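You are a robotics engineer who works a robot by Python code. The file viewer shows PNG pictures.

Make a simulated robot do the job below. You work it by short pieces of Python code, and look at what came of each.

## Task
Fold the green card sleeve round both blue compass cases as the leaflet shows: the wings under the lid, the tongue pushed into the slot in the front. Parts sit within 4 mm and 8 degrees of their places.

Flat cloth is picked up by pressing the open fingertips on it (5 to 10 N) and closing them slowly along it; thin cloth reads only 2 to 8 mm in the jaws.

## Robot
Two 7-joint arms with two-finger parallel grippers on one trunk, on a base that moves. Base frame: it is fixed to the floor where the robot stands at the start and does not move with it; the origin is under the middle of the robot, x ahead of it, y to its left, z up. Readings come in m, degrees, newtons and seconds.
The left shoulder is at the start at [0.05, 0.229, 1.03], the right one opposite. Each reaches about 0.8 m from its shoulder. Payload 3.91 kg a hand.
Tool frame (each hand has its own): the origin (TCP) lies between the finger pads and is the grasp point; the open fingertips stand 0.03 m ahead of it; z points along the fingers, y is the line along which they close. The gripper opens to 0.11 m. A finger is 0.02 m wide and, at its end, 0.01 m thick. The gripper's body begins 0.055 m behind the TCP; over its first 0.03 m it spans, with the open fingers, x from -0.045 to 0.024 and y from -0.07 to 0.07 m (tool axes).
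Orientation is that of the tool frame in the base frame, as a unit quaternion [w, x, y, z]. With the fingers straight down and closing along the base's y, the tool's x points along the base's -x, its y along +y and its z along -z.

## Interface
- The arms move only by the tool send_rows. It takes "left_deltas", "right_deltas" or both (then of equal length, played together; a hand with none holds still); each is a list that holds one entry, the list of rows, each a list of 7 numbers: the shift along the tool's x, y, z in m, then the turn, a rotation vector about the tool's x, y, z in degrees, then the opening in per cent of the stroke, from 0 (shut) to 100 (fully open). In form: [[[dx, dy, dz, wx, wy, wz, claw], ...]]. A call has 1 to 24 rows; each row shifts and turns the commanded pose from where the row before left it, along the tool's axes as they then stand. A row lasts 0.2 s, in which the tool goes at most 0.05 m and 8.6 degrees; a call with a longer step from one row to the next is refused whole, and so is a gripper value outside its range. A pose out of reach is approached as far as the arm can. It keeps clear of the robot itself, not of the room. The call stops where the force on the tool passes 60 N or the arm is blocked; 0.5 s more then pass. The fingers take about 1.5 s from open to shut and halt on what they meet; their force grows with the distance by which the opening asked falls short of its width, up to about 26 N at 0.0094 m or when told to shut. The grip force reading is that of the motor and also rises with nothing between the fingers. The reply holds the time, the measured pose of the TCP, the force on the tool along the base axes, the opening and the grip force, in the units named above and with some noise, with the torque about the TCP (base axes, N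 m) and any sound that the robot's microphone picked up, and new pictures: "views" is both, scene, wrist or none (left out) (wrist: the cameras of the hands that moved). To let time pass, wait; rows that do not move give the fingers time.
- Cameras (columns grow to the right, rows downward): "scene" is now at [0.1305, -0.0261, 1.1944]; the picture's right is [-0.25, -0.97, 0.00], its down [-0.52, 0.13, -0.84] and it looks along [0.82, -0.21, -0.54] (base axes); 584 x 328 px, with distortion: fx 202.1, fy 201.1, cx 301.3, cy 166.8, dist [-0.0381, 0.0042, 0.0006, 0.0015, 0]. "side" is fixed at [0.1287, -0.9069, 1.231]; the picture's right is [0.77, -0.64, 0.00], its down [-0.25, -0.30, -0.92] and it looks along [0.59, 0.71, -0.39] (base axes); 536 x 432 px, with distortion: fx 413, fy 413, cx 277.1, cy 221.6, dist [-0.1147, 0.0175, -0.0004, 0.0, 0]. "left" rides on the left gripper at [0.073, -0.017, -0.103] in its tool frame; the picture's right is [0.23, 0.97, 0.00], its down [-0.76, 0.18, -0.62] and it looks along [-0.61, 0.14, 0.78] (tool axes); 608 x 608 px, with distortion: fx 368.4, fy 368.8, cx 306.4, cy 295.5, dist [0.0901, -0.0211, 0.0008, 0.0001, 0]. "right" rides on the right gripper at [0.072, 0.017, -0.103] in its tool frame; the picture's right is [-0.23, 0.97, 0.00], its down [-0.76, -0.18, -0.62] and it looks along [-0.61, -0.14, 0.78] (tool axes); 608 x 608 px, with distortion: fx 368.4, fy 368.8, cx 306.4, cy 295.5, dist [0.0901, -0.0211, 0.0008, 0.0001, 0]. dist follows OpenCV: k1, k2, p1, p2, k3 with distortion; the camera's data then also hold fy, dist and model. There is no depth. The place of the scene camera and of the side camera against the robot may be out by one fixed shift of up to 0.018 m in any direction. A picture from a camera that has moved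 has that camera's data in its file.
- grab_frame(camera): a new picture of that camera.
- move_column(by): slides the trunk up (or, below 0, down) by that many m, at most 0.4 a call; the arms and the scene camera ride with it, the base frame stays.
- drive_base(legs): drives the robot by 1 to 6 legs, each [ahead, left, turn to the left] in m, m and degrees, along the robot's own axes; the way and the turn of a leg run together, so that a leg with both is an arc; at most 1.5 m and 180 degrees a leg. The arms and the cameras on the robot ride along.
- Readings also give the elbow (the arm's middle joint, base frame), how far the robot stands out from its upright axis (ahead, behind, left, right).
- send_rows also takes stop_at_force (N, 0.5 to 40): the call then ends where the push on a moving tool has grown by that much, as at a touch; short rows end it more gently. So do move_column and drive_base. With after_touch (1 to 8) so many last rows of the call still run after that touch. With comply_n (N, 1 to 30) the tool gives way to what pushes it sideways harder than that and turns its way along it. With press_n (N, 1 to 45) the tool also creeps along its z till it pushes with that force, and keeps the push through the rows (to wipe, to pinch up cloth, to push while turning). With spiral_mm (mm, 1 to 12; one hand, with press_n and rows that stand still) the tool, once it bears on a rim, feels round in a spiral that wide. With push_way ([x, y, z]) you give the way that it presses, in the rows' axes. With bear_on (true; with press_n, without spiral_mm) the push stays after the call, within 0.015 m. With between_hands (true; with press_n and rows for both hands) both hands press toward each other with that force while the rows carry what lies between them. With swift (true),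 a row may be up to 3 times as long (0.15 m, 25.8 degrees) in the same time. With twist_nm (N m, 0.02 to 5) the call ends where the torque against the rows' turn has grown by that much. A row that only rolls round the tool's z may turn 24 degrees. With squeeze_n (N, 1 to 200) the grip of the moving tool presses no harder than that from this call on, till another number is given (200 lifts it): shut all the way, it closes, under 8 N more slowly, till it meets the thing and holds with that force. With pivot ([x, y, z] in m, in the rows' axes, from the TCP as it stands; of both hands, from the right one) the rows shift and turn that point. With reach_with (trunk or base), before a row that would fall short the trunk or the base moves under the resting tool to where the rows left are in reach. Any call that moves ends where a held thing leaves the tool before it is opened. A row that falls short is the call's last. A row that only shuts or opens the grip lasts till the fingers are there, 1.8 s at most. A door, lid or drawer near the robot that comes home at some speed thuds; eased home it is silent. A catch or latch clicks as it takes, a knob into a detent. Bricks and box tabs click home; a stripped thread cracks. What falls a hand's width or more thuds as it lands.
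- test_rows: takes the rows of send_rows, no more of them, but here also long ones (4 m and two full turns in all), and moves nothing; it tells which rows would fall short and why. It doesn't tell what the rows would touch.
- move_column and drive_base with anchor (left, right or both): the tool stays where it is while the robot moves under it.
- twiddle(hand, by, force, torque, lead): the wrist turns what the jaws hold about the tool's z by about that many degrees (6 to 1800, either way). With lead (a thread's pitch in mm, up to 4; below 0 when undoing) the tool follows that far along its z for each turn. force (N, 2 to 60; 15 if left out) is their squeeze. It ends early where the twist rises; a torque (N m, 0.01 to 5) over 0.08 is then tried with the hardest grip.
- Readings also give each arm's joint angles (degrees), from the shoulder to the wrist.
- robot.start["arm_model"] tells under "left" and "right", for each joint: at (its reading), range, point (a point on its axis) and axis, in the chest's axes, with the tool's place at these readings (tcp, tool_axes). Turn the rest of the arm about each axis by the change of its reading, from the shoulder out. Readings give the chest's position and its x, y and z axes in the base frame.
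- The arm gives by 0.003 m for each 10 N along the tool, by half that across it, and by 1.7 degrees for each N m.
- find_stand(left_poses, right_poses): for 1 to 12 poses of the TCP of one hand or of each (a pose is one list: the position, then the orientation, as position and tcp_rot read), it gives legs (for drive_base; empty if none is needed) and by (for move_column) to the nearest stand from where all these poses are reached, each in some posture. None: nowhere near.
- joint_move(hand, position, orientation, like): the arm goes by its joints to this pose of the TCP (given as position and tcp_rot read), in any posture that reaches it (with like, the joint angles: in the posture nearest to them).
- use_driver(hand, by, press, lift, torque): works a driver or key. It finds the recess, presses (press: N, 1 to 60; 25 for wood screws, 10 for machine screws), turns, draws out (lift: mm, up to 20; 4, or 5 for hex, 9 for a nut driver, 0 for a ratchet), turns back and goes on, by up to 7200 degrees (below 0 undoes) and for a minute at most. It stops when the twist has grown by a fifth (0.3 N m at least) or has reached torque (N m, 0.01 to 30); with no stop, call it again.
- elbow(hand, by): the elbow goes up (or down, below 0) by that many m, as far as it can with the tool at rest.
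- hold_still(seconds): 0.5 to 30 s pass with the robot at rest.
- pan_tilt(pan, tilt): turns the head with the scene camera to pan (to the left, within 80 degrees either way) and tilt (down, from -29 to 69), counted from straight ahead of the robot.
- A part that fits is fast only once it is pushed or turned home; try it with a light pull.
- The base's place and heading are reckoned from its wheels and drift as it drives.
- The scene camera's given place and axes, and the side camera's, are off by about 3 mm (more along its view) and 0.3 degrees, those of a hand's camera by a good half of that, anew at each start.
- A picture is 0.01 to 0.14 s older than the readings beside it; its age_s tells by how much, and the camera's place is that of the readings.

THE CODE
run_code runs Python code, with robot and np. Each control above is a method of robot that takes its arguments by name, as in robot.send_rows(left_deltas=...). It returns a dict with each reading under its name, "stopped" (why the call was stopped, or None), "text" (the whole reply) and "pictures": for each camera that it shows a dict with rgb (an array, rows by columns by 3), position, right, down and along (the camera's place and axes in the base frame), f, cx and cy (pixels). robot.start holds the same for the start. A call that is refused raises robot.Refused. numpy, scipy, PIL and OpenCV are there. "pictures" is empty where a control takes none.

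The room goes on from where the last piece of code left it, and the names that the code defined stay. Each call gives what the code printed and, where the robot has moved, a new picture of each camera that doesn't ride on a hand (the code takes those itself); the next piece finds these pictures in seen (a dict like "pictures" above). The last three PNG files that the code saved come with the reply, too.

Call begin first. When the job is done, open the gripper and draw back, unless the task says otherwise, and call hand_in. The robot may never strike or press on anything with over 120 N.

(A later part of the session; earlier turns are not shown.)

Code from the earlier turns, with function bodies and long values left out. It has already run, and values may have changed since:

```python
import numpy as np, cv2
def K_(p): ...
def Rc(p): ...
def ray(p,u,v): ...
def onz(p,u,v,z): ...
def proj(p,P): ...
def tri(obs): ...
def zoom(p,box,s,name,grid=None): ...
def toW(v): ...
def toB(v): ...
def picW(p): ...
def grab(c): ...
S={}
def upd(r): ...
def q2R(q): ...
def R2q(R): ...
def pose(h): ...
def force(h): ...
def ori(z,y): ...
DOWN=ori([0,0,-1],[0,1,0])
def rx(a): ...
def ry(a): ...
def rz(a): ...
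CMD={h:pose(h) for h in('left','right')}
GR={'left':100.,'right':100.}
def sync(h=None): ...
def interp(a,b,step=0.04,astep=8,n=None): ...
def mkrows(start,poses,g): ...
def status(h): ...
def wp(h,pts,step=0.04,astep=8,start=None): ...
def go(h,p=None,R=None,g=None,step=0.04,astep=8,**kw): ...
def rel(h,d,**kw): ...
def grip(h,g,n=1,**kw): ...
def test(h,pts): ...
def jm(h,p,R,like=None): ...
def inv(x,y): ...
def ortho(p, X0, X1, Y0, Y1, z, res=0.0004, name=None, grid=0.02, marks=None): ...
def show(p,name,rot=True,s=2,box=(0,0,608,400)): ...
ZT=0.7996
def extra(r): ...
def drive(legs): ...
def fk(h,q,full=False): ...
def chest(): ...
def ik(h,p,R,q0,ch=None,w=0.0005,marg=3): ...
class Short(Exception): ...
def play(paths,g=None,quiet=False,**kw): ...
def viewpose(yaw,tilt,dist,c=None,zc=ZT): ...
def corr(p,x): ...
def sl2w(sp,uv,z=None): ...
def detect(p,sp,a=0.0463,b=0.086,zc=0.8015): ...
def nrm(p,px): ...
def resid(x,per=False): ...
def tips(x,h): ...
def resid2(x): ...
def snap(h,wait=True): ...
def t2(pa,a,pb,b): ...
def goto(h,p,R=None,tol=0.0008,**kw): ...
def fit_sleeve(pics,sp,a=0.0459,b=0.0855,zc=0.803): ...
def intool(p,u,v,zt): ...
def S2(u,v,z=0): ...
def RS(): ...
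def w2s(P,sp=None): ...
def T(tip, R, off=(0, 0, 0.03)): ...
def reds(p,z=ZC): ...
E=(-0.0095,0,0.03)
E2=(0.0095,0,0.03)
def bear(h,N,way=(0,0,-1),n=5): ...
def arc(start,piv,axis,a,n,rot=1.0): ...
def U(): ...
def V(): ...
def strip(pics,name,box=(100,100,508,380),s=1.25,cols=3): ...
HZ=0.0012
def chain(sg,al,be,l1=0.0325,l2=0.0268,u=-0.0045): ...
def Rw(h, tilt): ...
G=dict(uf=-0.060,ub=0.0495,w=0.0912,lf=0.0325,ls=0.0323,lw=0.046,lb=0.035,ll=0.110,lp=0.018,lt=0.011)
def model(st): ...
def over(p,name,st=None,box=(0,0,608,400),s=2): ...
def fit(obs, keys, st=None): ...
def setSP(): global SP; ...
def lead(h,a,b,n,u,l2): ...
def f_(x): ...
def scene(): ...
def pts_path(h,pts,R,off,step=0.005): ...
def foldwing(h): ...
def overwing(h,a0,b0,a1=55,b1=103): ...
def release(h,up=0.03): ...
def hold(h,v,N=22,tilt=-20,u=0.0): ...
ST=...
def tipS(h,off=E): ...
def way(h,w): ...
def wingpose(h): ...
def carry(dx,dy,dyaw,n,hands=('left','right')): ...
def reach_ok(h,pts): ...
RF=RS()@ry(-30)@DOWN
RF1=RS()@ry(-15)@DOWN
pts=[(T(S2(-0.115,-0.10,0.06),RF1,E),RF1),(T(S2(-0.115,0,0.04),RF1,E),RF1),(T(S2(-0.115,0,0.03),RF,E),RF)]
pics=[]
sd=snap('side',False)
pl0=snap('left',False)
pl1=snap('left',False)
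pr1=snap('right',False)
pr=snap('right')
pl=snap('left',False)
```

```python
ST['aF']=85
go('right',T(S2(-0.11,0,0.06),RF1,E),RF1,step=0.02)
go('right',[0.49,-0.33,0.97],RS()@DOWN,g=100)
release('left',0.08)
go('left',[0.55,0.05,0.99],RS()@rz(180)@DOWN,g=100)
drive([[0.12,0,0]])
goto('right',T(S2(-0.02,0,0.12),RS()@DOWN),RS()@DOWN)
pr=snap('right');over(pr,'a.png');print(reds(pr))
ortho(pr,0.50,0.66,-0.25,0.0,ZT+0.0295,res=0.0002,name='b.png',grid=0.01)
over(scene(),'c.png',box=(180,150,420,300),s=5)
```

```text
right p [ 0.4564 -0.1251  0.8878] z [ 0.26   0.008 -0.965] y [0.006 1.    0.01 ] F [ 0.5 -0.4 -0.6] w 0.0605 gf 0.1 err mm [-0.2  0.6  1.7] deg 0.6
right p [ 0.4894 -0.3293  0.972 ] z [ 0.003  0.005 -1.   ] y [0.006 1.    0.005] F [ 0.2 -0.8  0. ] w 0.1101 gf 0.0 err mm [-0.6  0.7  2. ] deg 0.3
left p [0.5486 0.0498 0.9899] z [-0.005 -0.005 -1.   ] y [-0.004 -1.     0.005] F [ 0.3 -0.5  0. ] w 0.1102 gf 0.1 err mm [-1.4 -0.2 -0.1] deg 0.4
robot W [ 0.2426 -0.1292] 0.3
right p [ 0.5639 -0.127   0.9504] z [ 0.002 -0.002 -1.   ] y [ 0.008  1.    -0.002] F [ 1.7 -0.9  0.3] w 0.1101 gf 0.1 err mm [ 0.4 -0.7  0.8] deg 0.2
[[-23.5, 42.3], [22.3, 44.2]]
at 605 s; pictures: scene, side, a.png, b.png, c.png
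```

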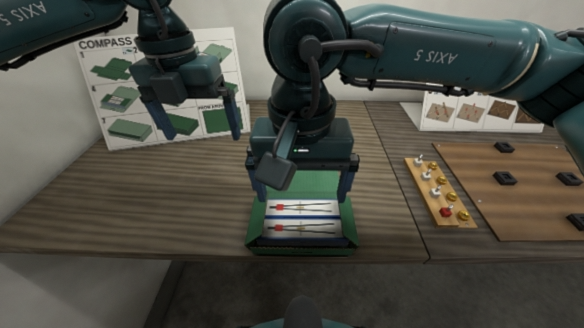

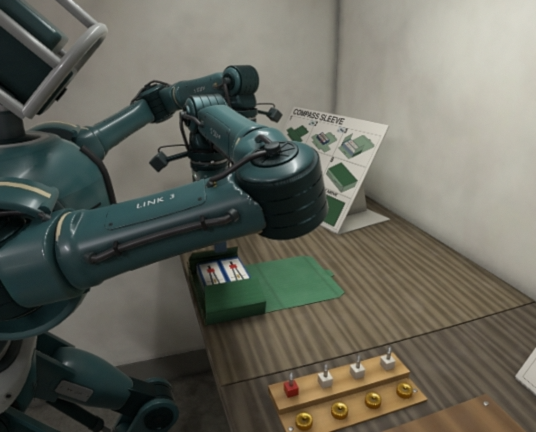

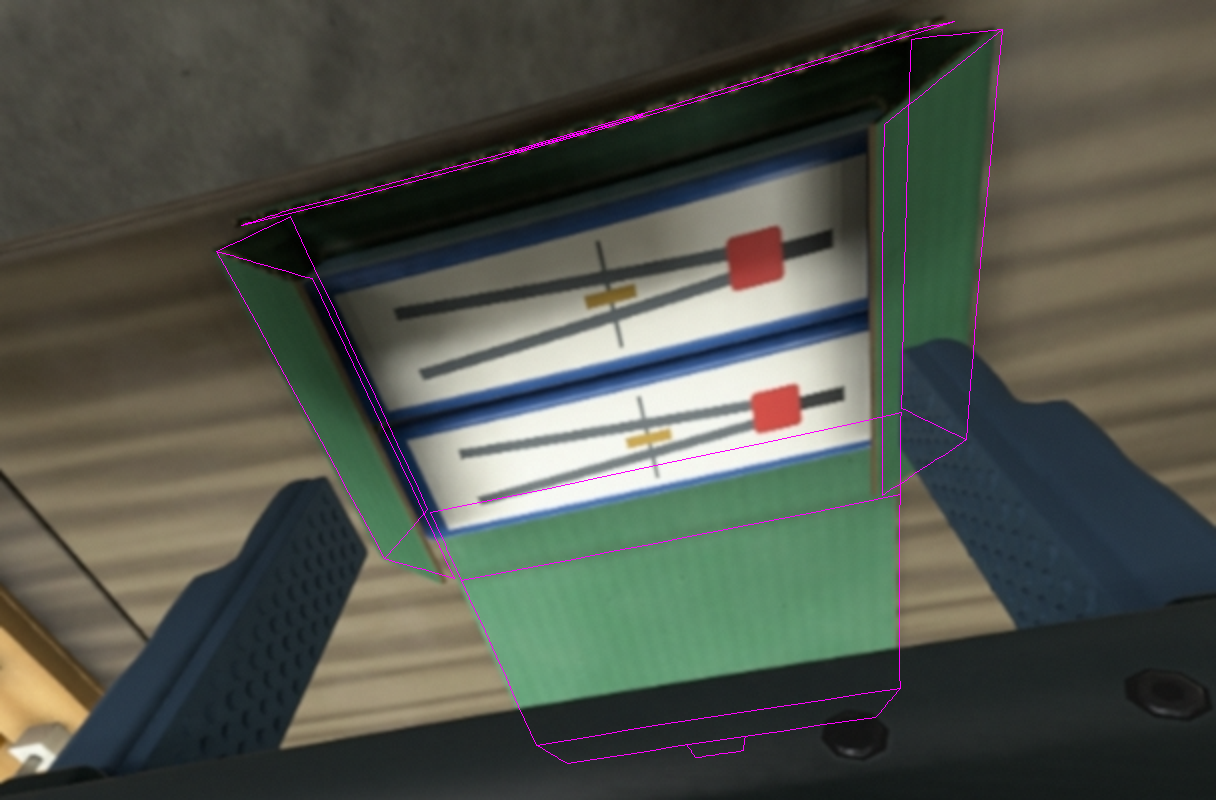

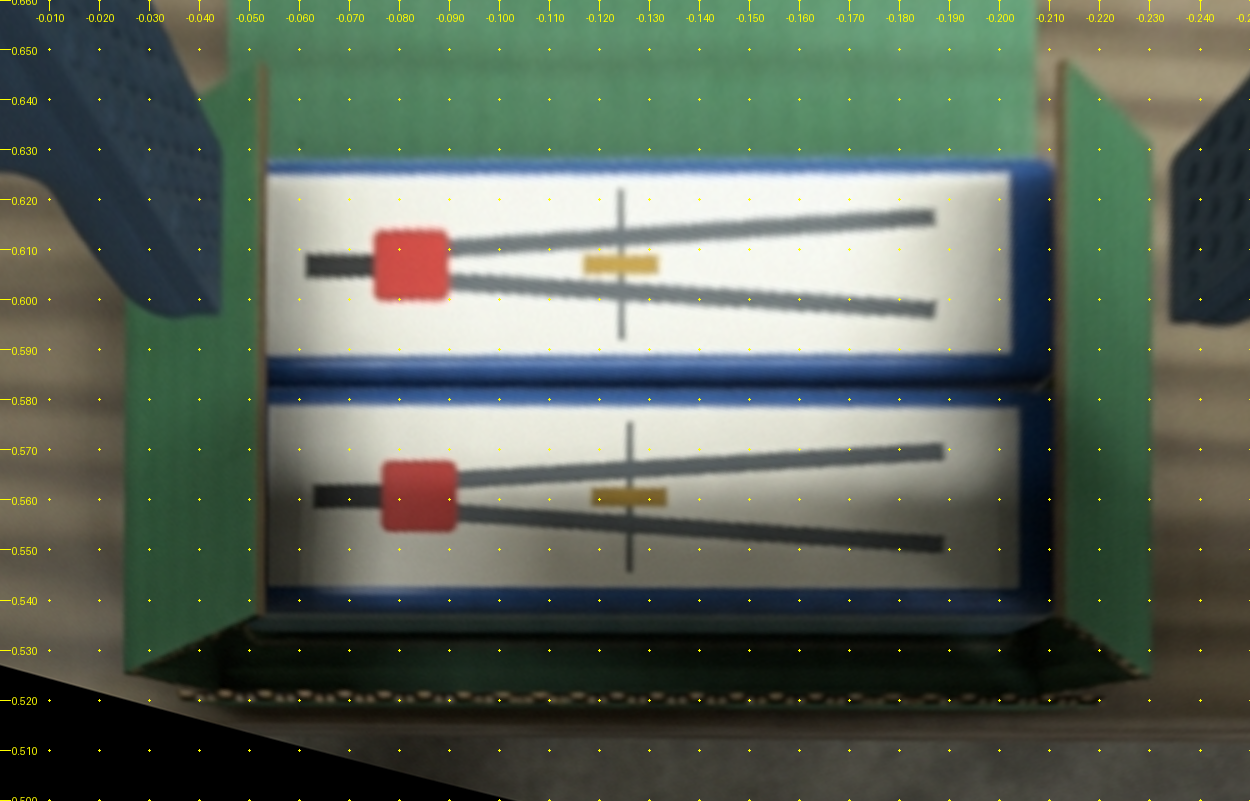

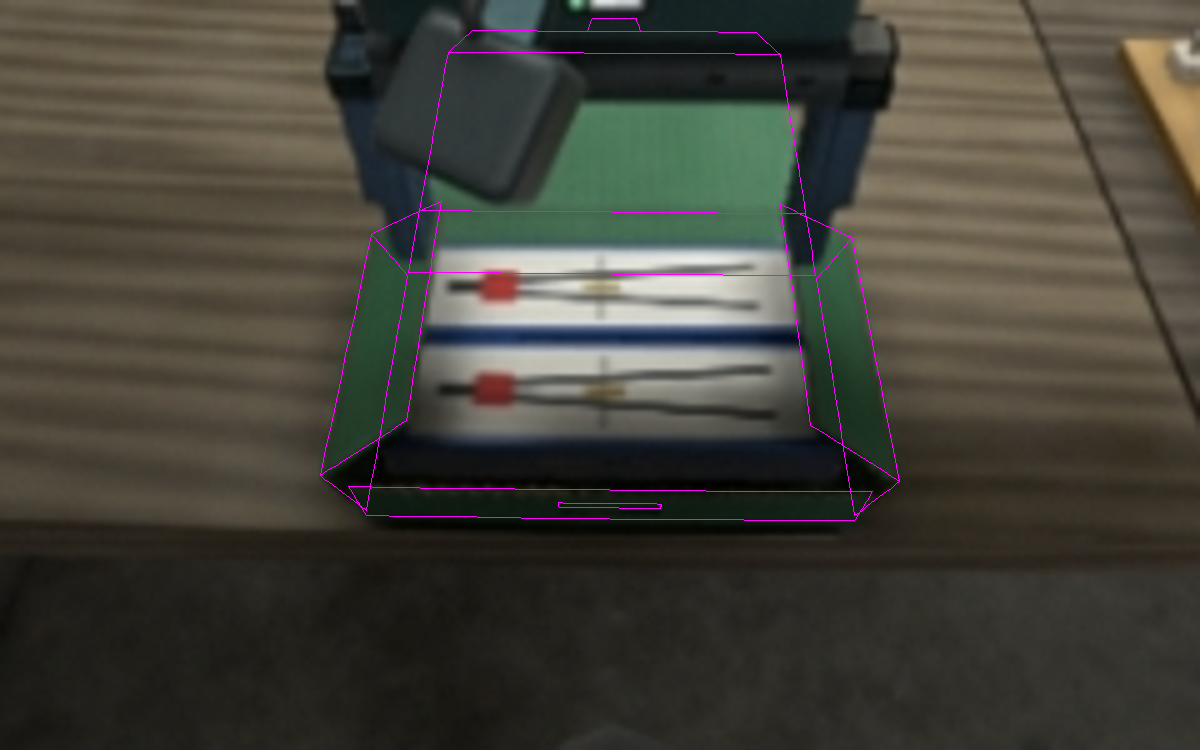

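```python
ST.update(x=0.583,y=-0.1276,yaw=-0.3);setSP()
RA=RS()@ry(-15)@DOWN
go('right',T(S2(-0.025,0,0.10),RA,E2),RA,g=50)
goto('right',T(S2(-0.025,0,0.038),RA,E2),RA,step=0.015)
rel('right',[0,0,-0.015],step=0.001,stop_at_force=3)
bear('right',6,n=6)
RB=RS()@rz(180)@DOWN
pts=[([0.72,0.03,0.97],RB),(T(S2(0.225,0,0.09),RB),RB)]
if reach_ok('left',pts+[(T(S2(0.228,0,0.0),RB),RB)]):
    play({'left':wp('left',pts)},g={'left':50})
    goto('left',T(S2(0.226,0,0.015),RB),RB,step=0.02)
    pl=snap('left');over(pl,'a.png');print(S['left_joint angles'],toW(S['left_elbow']))
    ortho(pl,0.74,0.83,-0.23,-0.025,ZT+0.002,res=0.00015,name='b.png',grid=0.01)
```

```text
right p [ 0.5605 -0.1279  0.9335] z [ 0.258 -0.001 -0.966] y [0.009 1.    0.001] F [-0.1  0.3 -0.4] w 0.098 gf 0.0 err mm [ 1.1 -0.4  2.5] deg 0.2
right p [ 0.5584 -0.1281  0.8688] z [ 0.258 -0.002 -0.966] y [ 0.005  1.    -0.001] F [0.9 0.5 0.7] w 0.0548 gf 0.1 err mm [-1.  -0.6 -0.2] deg 0.1
   >> stopped in row 12 (right hand): the force on the tool changed by as much as was asked; the commanded pose now lies on the row's line, as far along as the tool got
right p [ 0.5575 -0.127   0.8596] z [ 0.258 -0.002 -0.966] y [ 0.005  1.    -0.001] F [-1.   1.2  1.2] w 0.0548 gf 0.1 err mm [-1.9  0.5  0. ] deg 0.1
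right p [ 0.5576 -0.1271  0.8595] z [ 0.26  -0.002 -0.966] y [ 0.005  1.    -0.001] F [-0.  -1.1  5. ] w 0.0548 gf 0.1 err mm [-1.8  0.4 -0.1] deg 0.1
every row is in reach
left p [ 0.8065 -0.1302  0.9195] z [ 0.003  0.005 -1.   ] y [-0.004 -1.    -0.005] F [ 0.9 -0.3  0.4] w 0.0739 gf 0.0 err mm [-1.5 -1.4 -0.1] deg 0.3
left p [ 0.8082 -0.1288  0.8456] z [ 0.004  0.003 -1.   ] y [-0.01  -1.    -0.003] F [ 0.1  0.4 -0.5] w 0.0549 gf 0.1 err mm [-0.8 -0.   1. ] deg 0.4
[93.9, 1.0, -96.3, 51.8, -83.4, 87.6, 49.8] [0.6051 0.0901 1.0421]
at 619 s; pictures: scene, side, a.png, b.png
```

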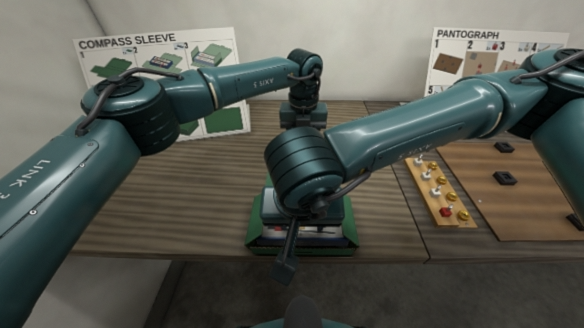

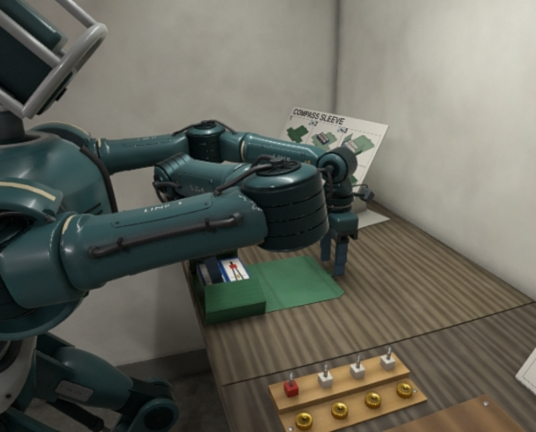

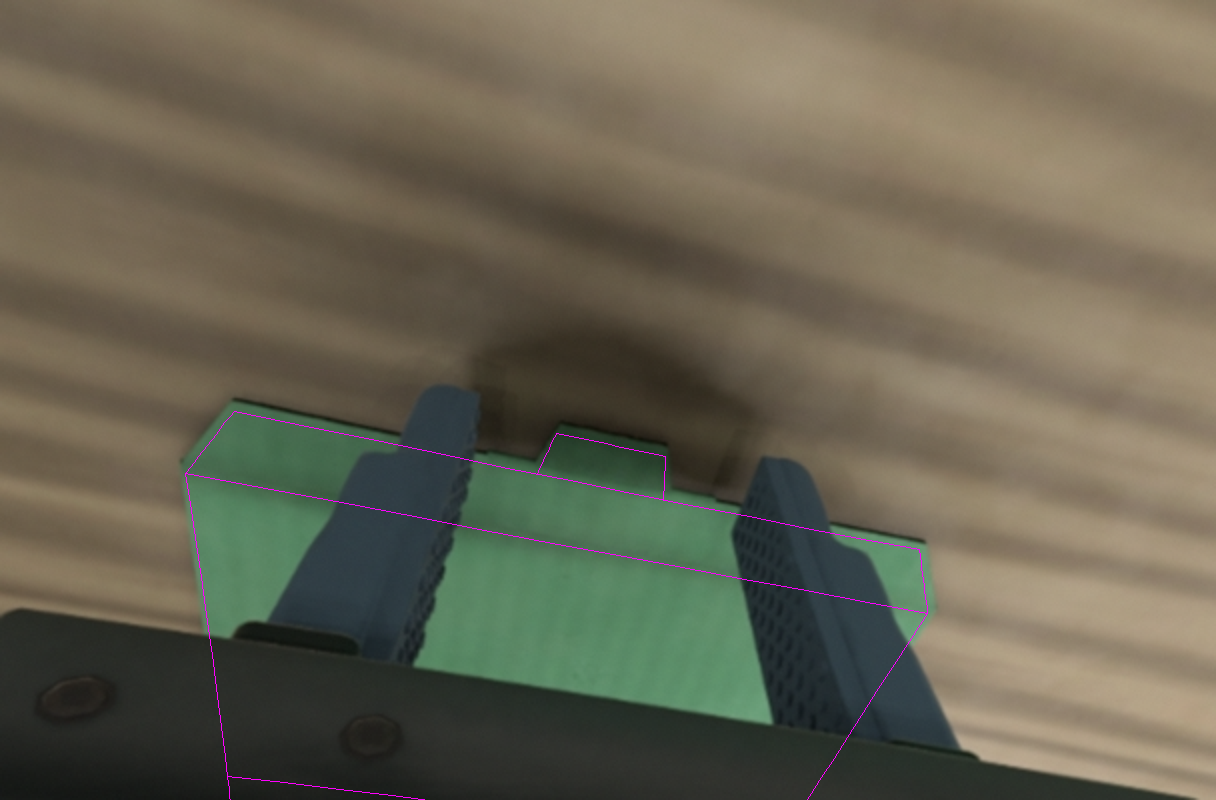

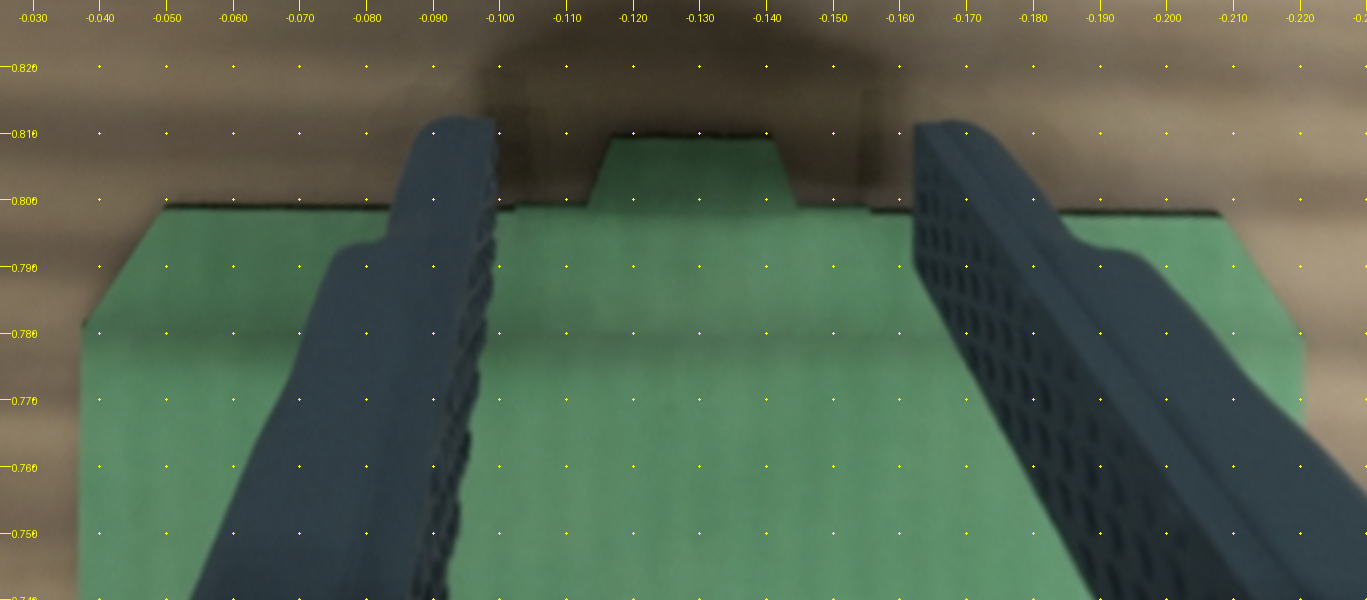

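```python
G.update(lb=0.0355,ll=0.111,lp=0.0188)
goto('left',T([0.811,-0.129,ZT+0.007],RB),RB,step=0.005)
rel('left',[0,0,-0.011],step=0.001,stop_at_force=3)
rel('left',[0,0,-0.001],step=0.001)
pics=[snap('left',False)]
grip('left',17,3,squeeze_n=10)
pics.append(snap('left'));status('left');status('right')
strip(pics,'a.png',box=(180,140,430,300),s=3,cols=2)
```

```text
left p [ 0.8113 -0.1291  0.8378] z [ 0.003 -0.006 -1.   ] y [-0.01  -1.     0.006] F [ 0.  -0.1  0.3] w 0.0549 gf 0.0 err mm [ 0.3 -0.1  1.2] deg 0.5
   >> stopped in row 11 (left hand): the force on the tool changed by as much as was asked; the commanded pose now lies on the row's line, as far along as the tool got
left p [ 0.8118 -0.1276  0.8301] z [ 0.005 -0.003 -1.   ] y [-0.01  -1.     0.003] F [-0.  -0.4 -0.5] w 0.0549 gf 0.1 err mm [0.8 1.4 0. ] deg 0.4
left p [ 0.8123 -0.1275  0.83  ] z [ 0.005 -0.003 -1.   ] y [-0.008 -1.     0.003] F [ 1.  -0.1  3.4] w 0.0549 gf 0.1 err mm [1.3 1.5 0.9] deg 0.4
left p [ 0.8121 -0.1281  0.831 ] z [ 0.013 -0.002 -1.   ] y [-0.006 -1.     0.002] F [ 2.1 -0.1  4.3] w 0.0271 gf 7.9 err mm [1.1 0.9 1.9] deg 0.7
left p [ 0.8121 -0.1281  0.831 ] z [ 0.013 -0.002 -1.   ] y [-0.006 -1.     0.002] F [ 4.3 -0.4  3.5] w 0.0271 gf 8.3 err mm [1.1 0.9 1.9] deg 0.7
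right p [ 0.557  -0.1268  0.8595] z [ 0.258 -0.002 -0.966] y [ 0.005  1.    -0.001] F [-0.7 -0.1  5.9] w 0.0551 gf 0.1 err mm [-0.6  0.3  0. ] deg 0.1
at 627 s; pictures: scene, side, a.png
```

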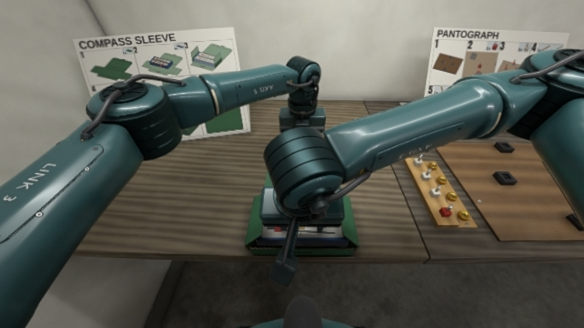

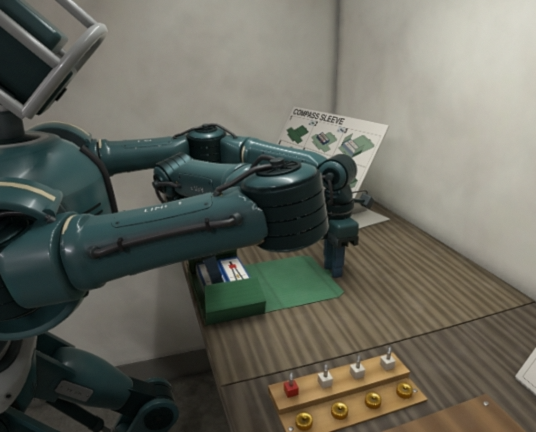

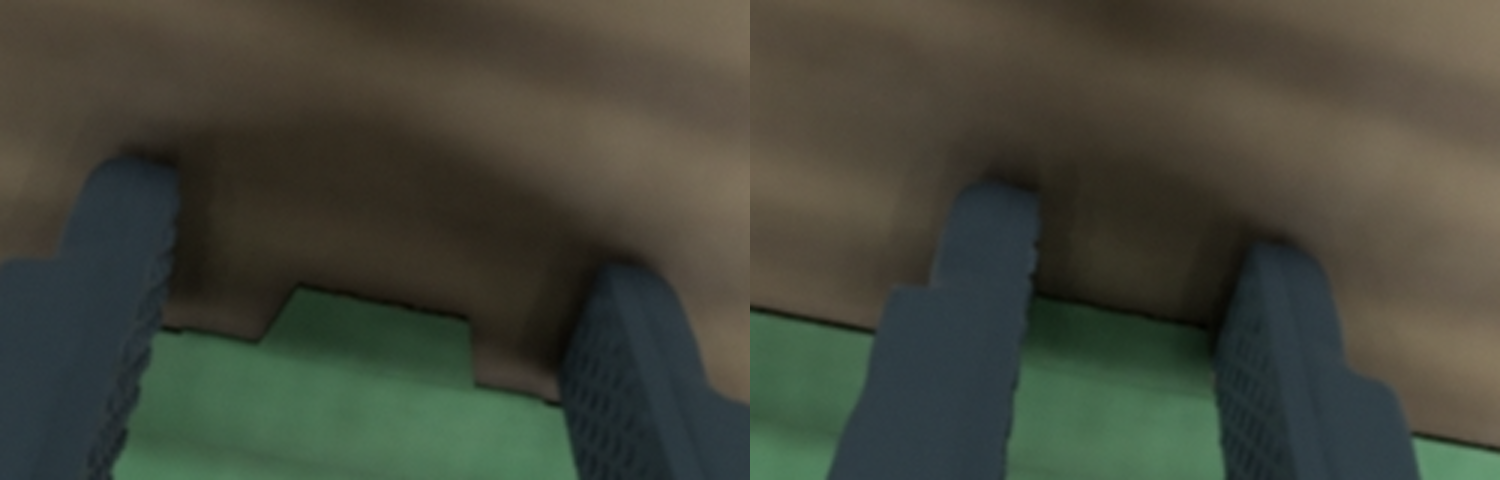

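```python
sync('left')
PCt=np.array((-0.0095,0,0.0295))
q=tipS('left',PCt);print(q);Rr=q[0]-G['ub'];v0=q[1]
def lidpt(a,R_=None): R_=R_ or Rr;return S2(G['ub']+R_*np.cos(np.radians(a)),v0,q[2]+R_*np.sin(np.radians(a)))
pics=[]
try:
    for a0,a1 in((0,2),(2,6),(6,15),(15,30)):
        play({'left':[(T(lidpt(a,Rr-0.0003*min(a,3)),RB,PCt),RB) for a in np.linspace(a0,a1,5)[1:]]});pics.append(snap('left',False))
except Short: pics.append(snap('left',False))
strip(pics,'a.png',box=(130,140,480,340),s=2,cols=2);status('right')
```

```text
[0.22   0.0006 0.0018]
left p [ 0.812  -0.1285  0.8338] z [-0.002  0.002 -1.   ] y [-0.002 -1.    -0.002] F [5.1 0.8 0.2] w 0.0267 gf 10.0 err mm [ 0.3 -0.3 -3. ] deg 0.2
left p [ 0.8114 -0.1272  0.8461] z [-0.002 -0.    -1.   ] y [-0.002 -1.     0.   ] F [ 5.  -0.4  0.4] w 0.0265 gf 8.7 err mm [ 0.8  1.  -2.5] deg 0.2
left p [ 0.8071 -0.1279  0.8724] z [-0.002  0.002 -1.   ] y [-0.004 -1.    -0.002] F [5.7 1.2 0.7] w 0.0259 gf 8.5 err mm [ 1.3  0.2 -2.4] deg 0.2
left p [ 0.7901 -0.1268  0.9142] z [-0.009  0.004 -1.   ] y [-0.002 -1.    -0.004] F [4.4 0.7 1.3] w 0.0253 gf 9.0 err mm [ 1.2  1.2 -1.5] deg 0.6
right p [ 0.5565 -0.1276  0.8603] z [ 0.252 -0.001 -0.968] y [ 0.003  1.    -0.   ] F [-2.2 -0.5  5.8] w 0.0551 gf 0.1 err mm [-1.1 -0.5  0.8] deg 0.5
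at 632 s; pictures: scene, side, a.png
```

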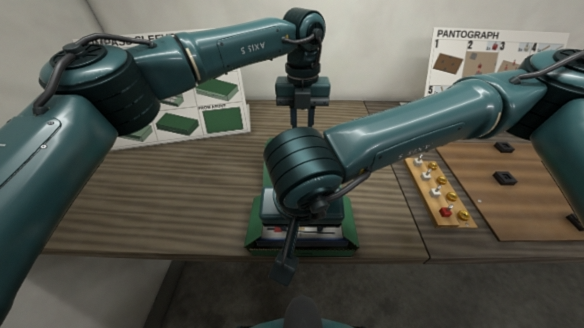

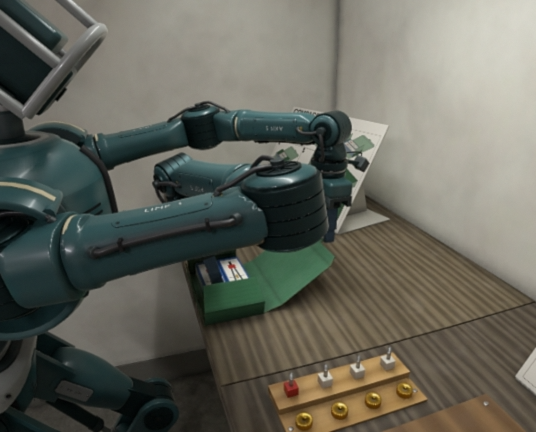

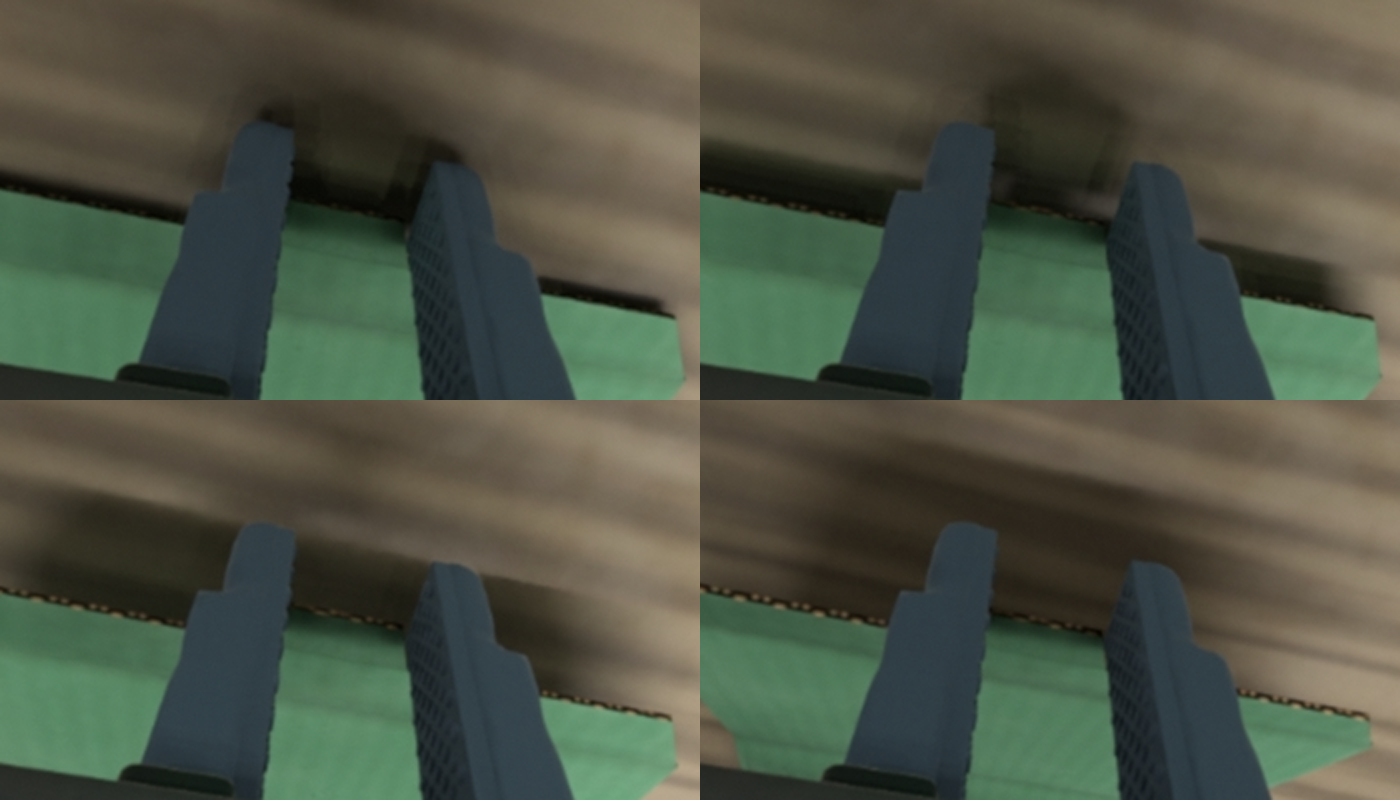

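```python
print(status('left')); print(status('right'))
ps=snap('side'); pl=snap('left'); pr=snap('right')
show(ps,'a_side.png'); show(pl,'a_left.png'); show(pr,'a_right.png')
print(ST,G)
```

```text
left p [ 0.7901 -0.1268  0.9142] z [-0.009  0.004 -1.   ] y [-0.002 -1.    -0.004] F [4.4 0.7 1.3] w 0.0253 gf 9.0 err mm [ 1.2  1.2 -1.5] deg 0.6
None
right p [ 0.5565 -0.1276  0.8603] z [ 0.252 -0.001 -0.968] y [ 0.003  1.    -0.   ] F [-2.2 -0.5  5.8] w 0.0551 gf 0.1 err mm [-1.1 -0.5  0.8] deg 0.5
None
{'x': 0.583, 'y': -0.1276, 'yaw': -0.3, 'aR': 71, 'bR': 68, 'aL': np.float64(69.82662312963879), 'bL': np.float64(68.25875695993025), 'aF': 85, 'aB': 0, 'aD': 0, 'aP': 0, 'aT': 0} {'uf': -0.06, 'ub': 0.0495, 'w': 0.0912, 'lf': 0.0325, 'ls': 0.0323, 'lw': 0.046, 'lb': 0.0355, 'll': 0.111, 'lp': 0.0188, 'lt': 0.011}
at 633 s; pictures: scene, side, a_side.png, a_left.png, a_right.png
```

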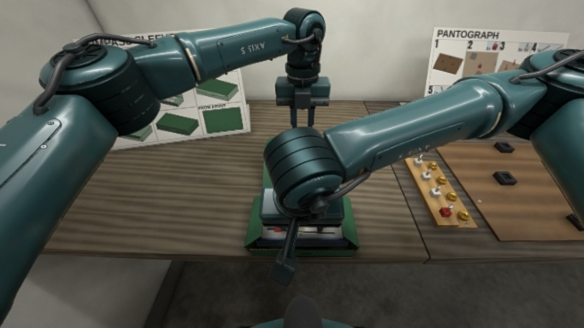

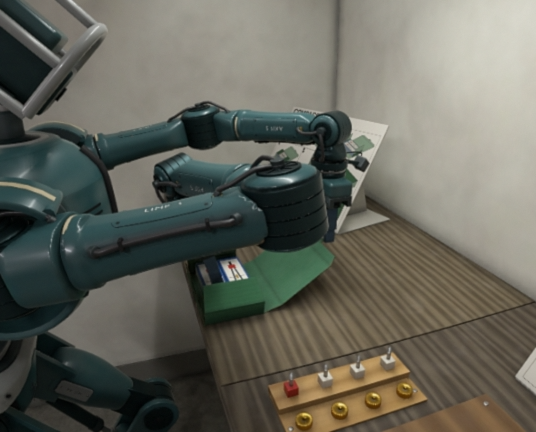

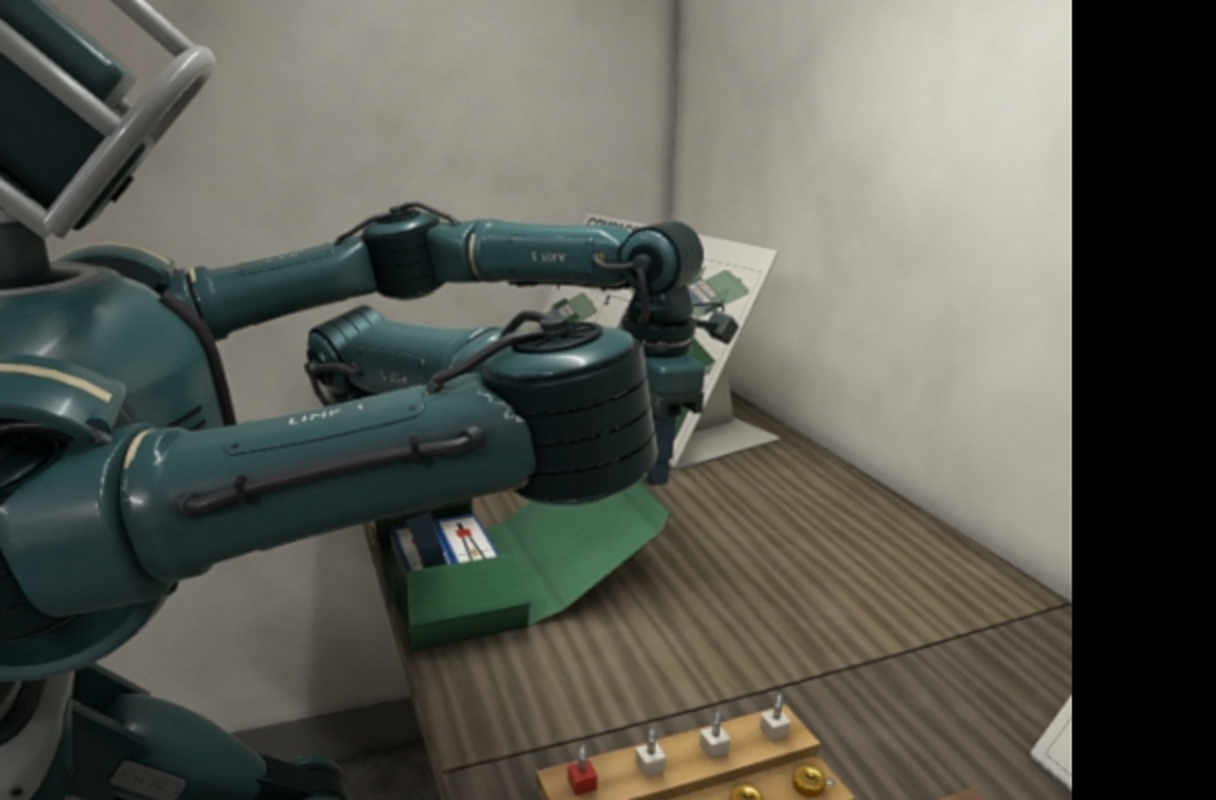

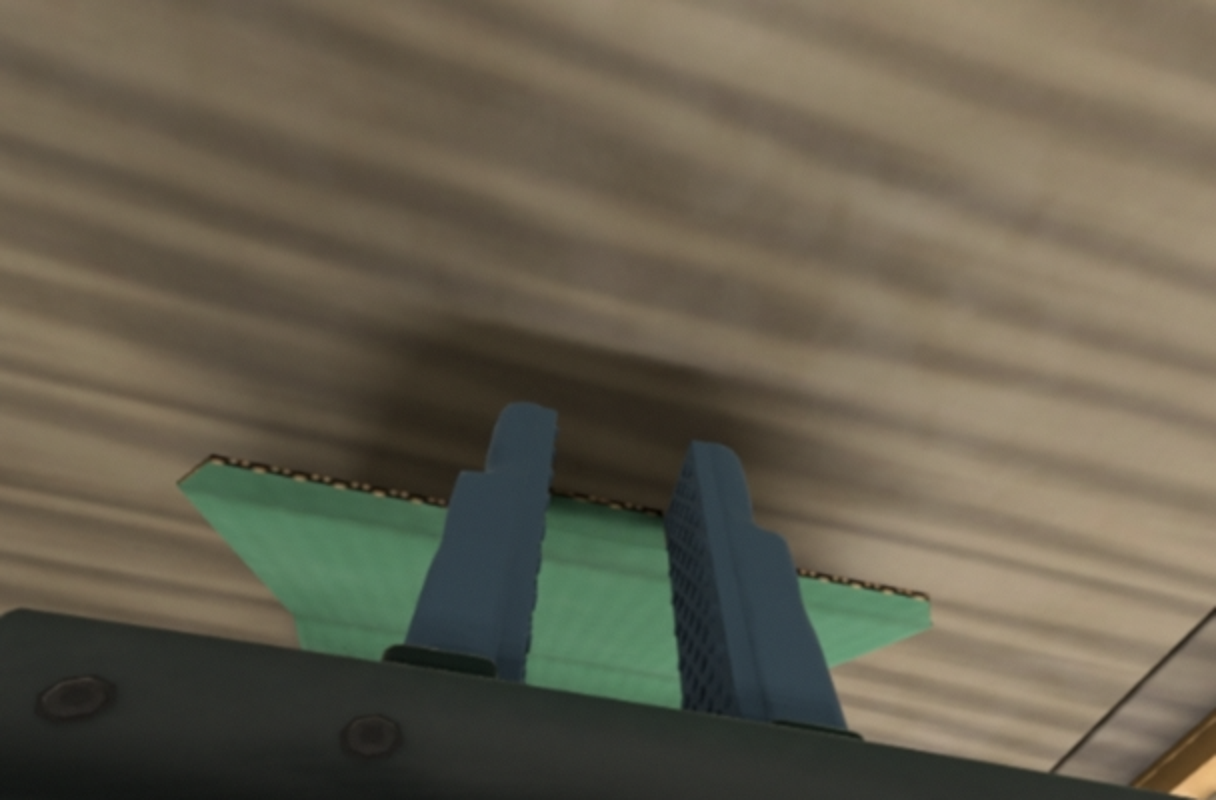

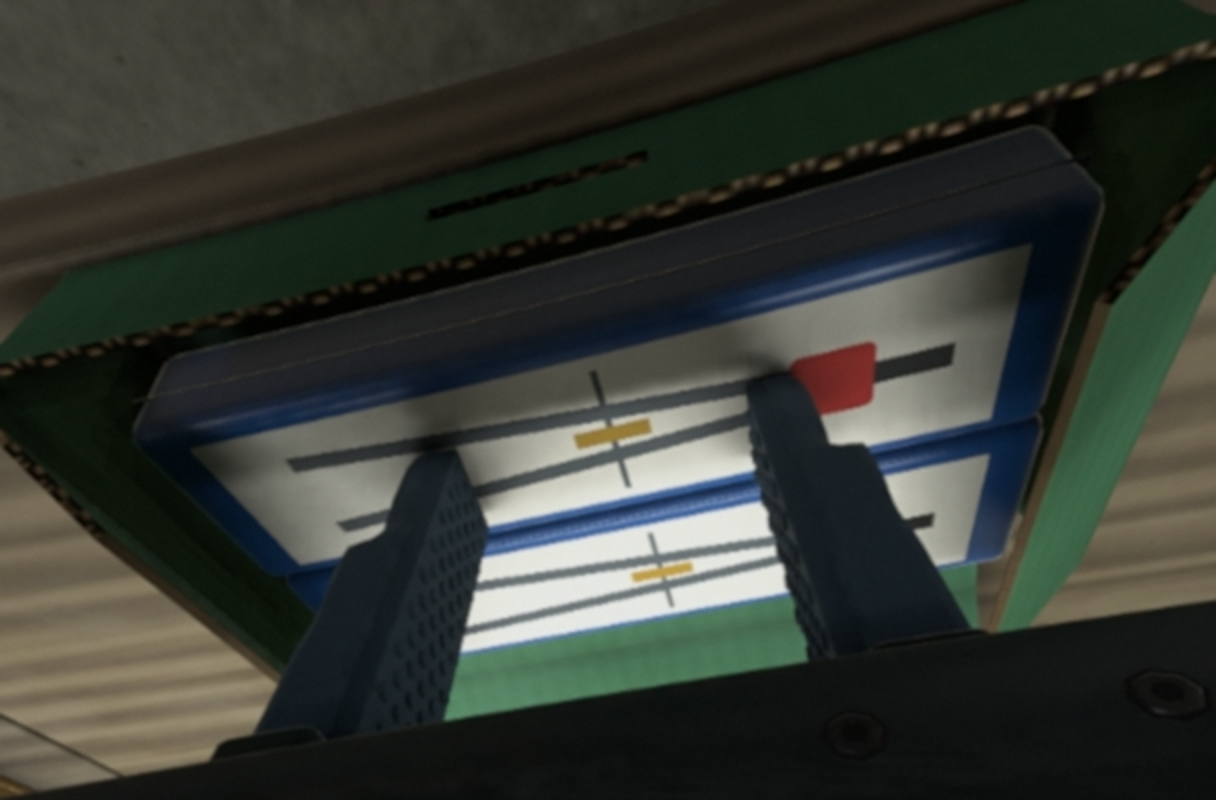

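```python
st=dict(ST);st.update(aB=15,aD=18,aP=0,aT=0)
over(ps,'o_side.png',st,box=(170,215,370,335),s=6)
over(pl,'o_left.png',st)
over(pr,'o_right.png',st)
print(q,v0,Rr,HZ)
```

```text
[0.22   0.0006 0.0018] 0.0006461964144587048 0.17046372579213842 0.0012
at 633 s; pictures: o_side.png, o_left.png, o_right.png
```

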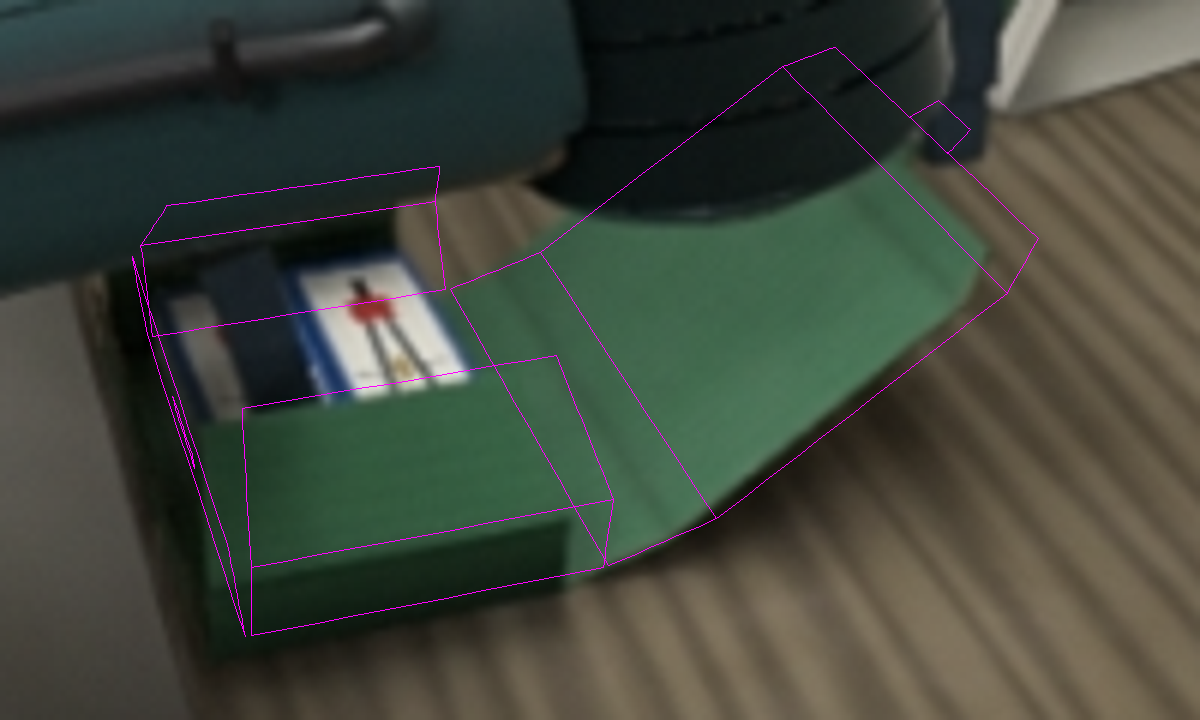

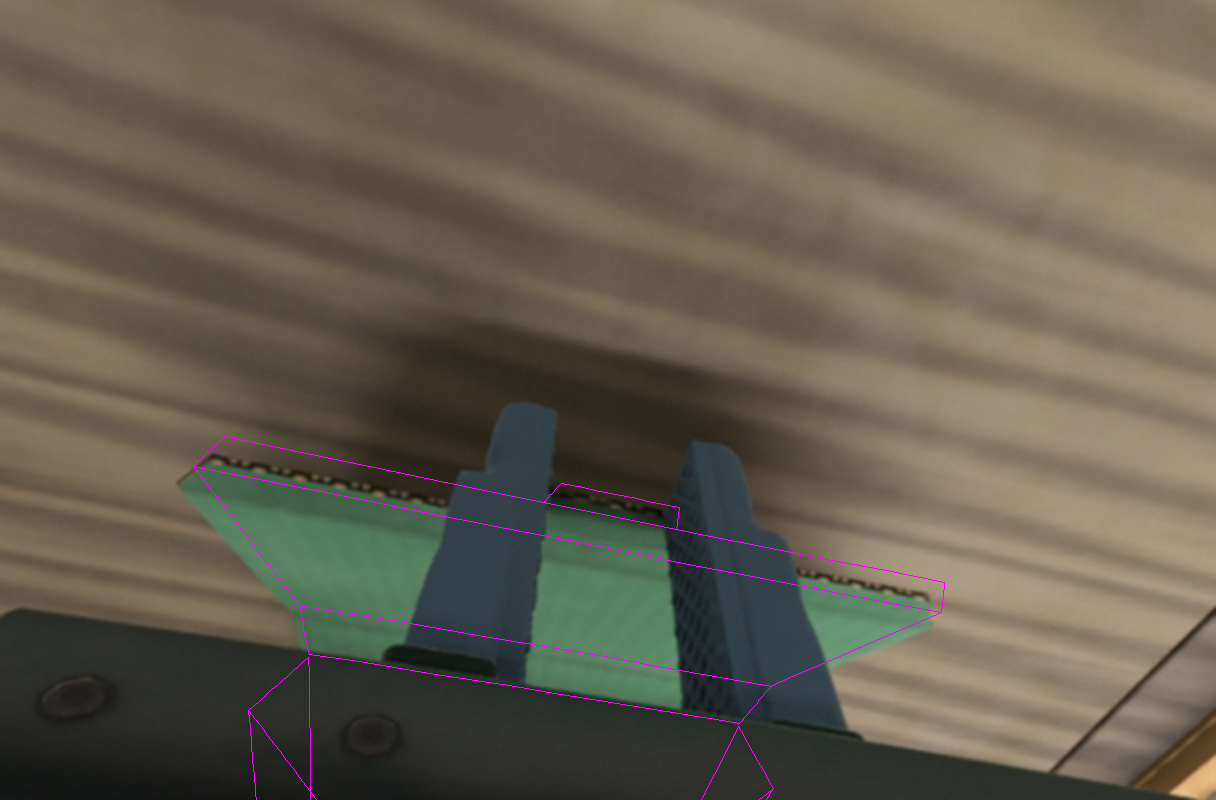

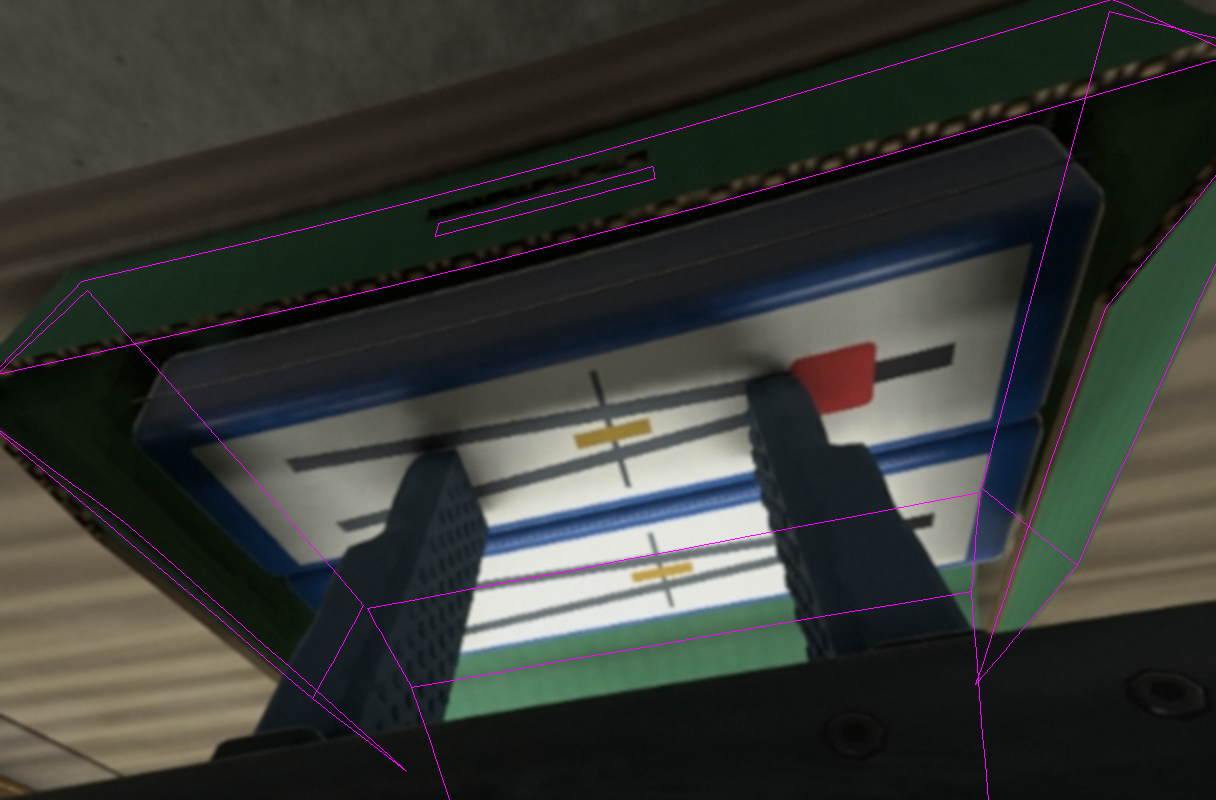

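```python
ST['x']-=0.0025;setSP()
def lp(a,R_): return S2(G['ub']+R_*np.cos(np.radians(a)),v0,HZ+R_*np.sin(np.radians(a)))
def lstate():
    t=tipS('left',PCt);d=t-np.array([G['ub'],0,HZ]);return np.degrees(np.arctan2(d[2],d[0])),np.hypot(d[0],d[2])
c=w2s(CMD['left'][0]+RB@np.array(PCt));d=c-np.array([G['ub'],0,HZ]);a0,r0=np.degrees(np.arctan2(d[2],d[0])),np.hypot(d[0],d[2])
print('cmd',a0,r0,'meas',lstate())
grip('left',GR['left'],1,squeeze_n=4.5)
sync('right');bear('right',18,n=4)
status('left')
path=[(T(lp(a,r),RB,PCt),RB) for a,r in zip(np.linspace(a0,64,8)[1:],np.linspace(r0,r0-0.003,8)[1:])]
play({'left':path});print(lstate());status('right')
pl=snap('left',False);show(pl,'a_left.png')
```

```text
cmd 29.751920857523142 0.1720220289900461 meas (np.float64(29.177519821957873), np.float64(0.1722738122681366))
left p [ 0.7901 -0.1269  0.9141] z [-0.003  0.004 -1.   ] y [-0.004 -1.    -0.004] F [2.5 1.6 1.8] w 0.0257 gf 5.3 err mm [ 1.2  1.1 -1.6] deg 0.3
right p [ 0.5564 -0.1275  0.8601] z [ 0.26   0.    -0.966] y [0.003 1.    0.001] F [-3.2  0.8 17. ] w 0.0551 gf 0.2 err mm [-0.2 -0.1 -0.2] deg 0.3
left p [ 0.7899 -0.1269  0.9144] z [-0.001  0.006 -1.   ] y [-0.004 -1.    -0.006] F [4.2 0.4 2.9] w 0.0255 gf 5.5 err mm [ 1.   1.1 -1.3] deg 0.4
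   >> stopped in row 7 (left hand): the held thing left the tool; the commanded pose is now the measured one
left p [ 0.7137 -0.1296  0.9823] z [-0.006  0.001 -1.   ] y [-0.004 -1.    -0.001] F [ 0.5 -0.1  1. ] w 0.0188 gf 0.5 err mm [0. 0. 0.] deg 0.0
Traceback (most recent call last):
  File "code83", line 12, in <module>
    play({'left':path});print(lstate());status('right')
    ~~~~^^^^^^^^^^^^^^^
  File "code18", line 20, in play
    raise Short(r['stopped'] or 'short')
Short: stopped in row 7 (left hand): the held thing left the tool; the commanded pose is now the measured one
at 637 s; pictures: scene, side
```

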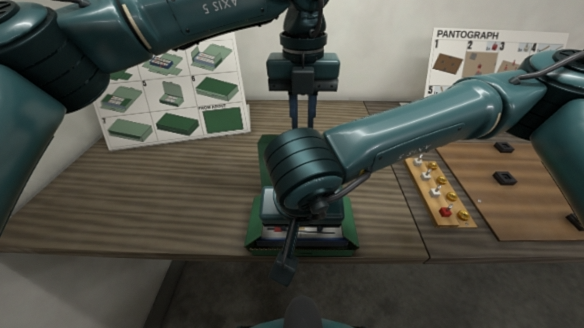

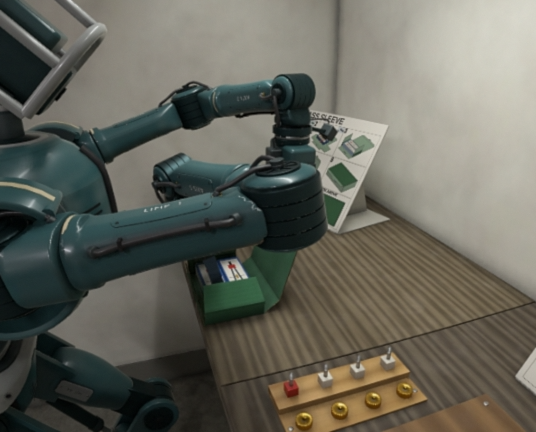

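```python
pl=snap('left');pr=snap('right',False);ps=snap('side',False);status('left');status('right');print(lstate())
st=dict(ST);st.update(aB=42,aD=27)
over(pl,'o_left.png',st);over(pr,'o_right.png',st);zoom(ps,(170,190,370,335),6,'z_side.png')
```

```text
left p [ 0.7137 -0.1294  0.9821] z [-0.005  0.003 -1.   ] y [-0.002 -1.    -0.003] F [0.8 0.1 0.4] w 0.0188 gf 1.0 err mm [ 0.1  0.1 -0.2] deg 0.2
right p [ 0.5564 -0.1275  0.8601] z [ 0.26   0.002 -0.966] y [0.003 1.    0.003] F [-2.3 -0.1 16.6] w 0.0551 gf 0.0 err mm [0. 0. 0.] deg 0.1
(np.float64(63.98720232511439), np.float64(0.16896106584358456))
at 637 s; pictures: scene, side, o_left.png, o_right.png, z_side.png
```

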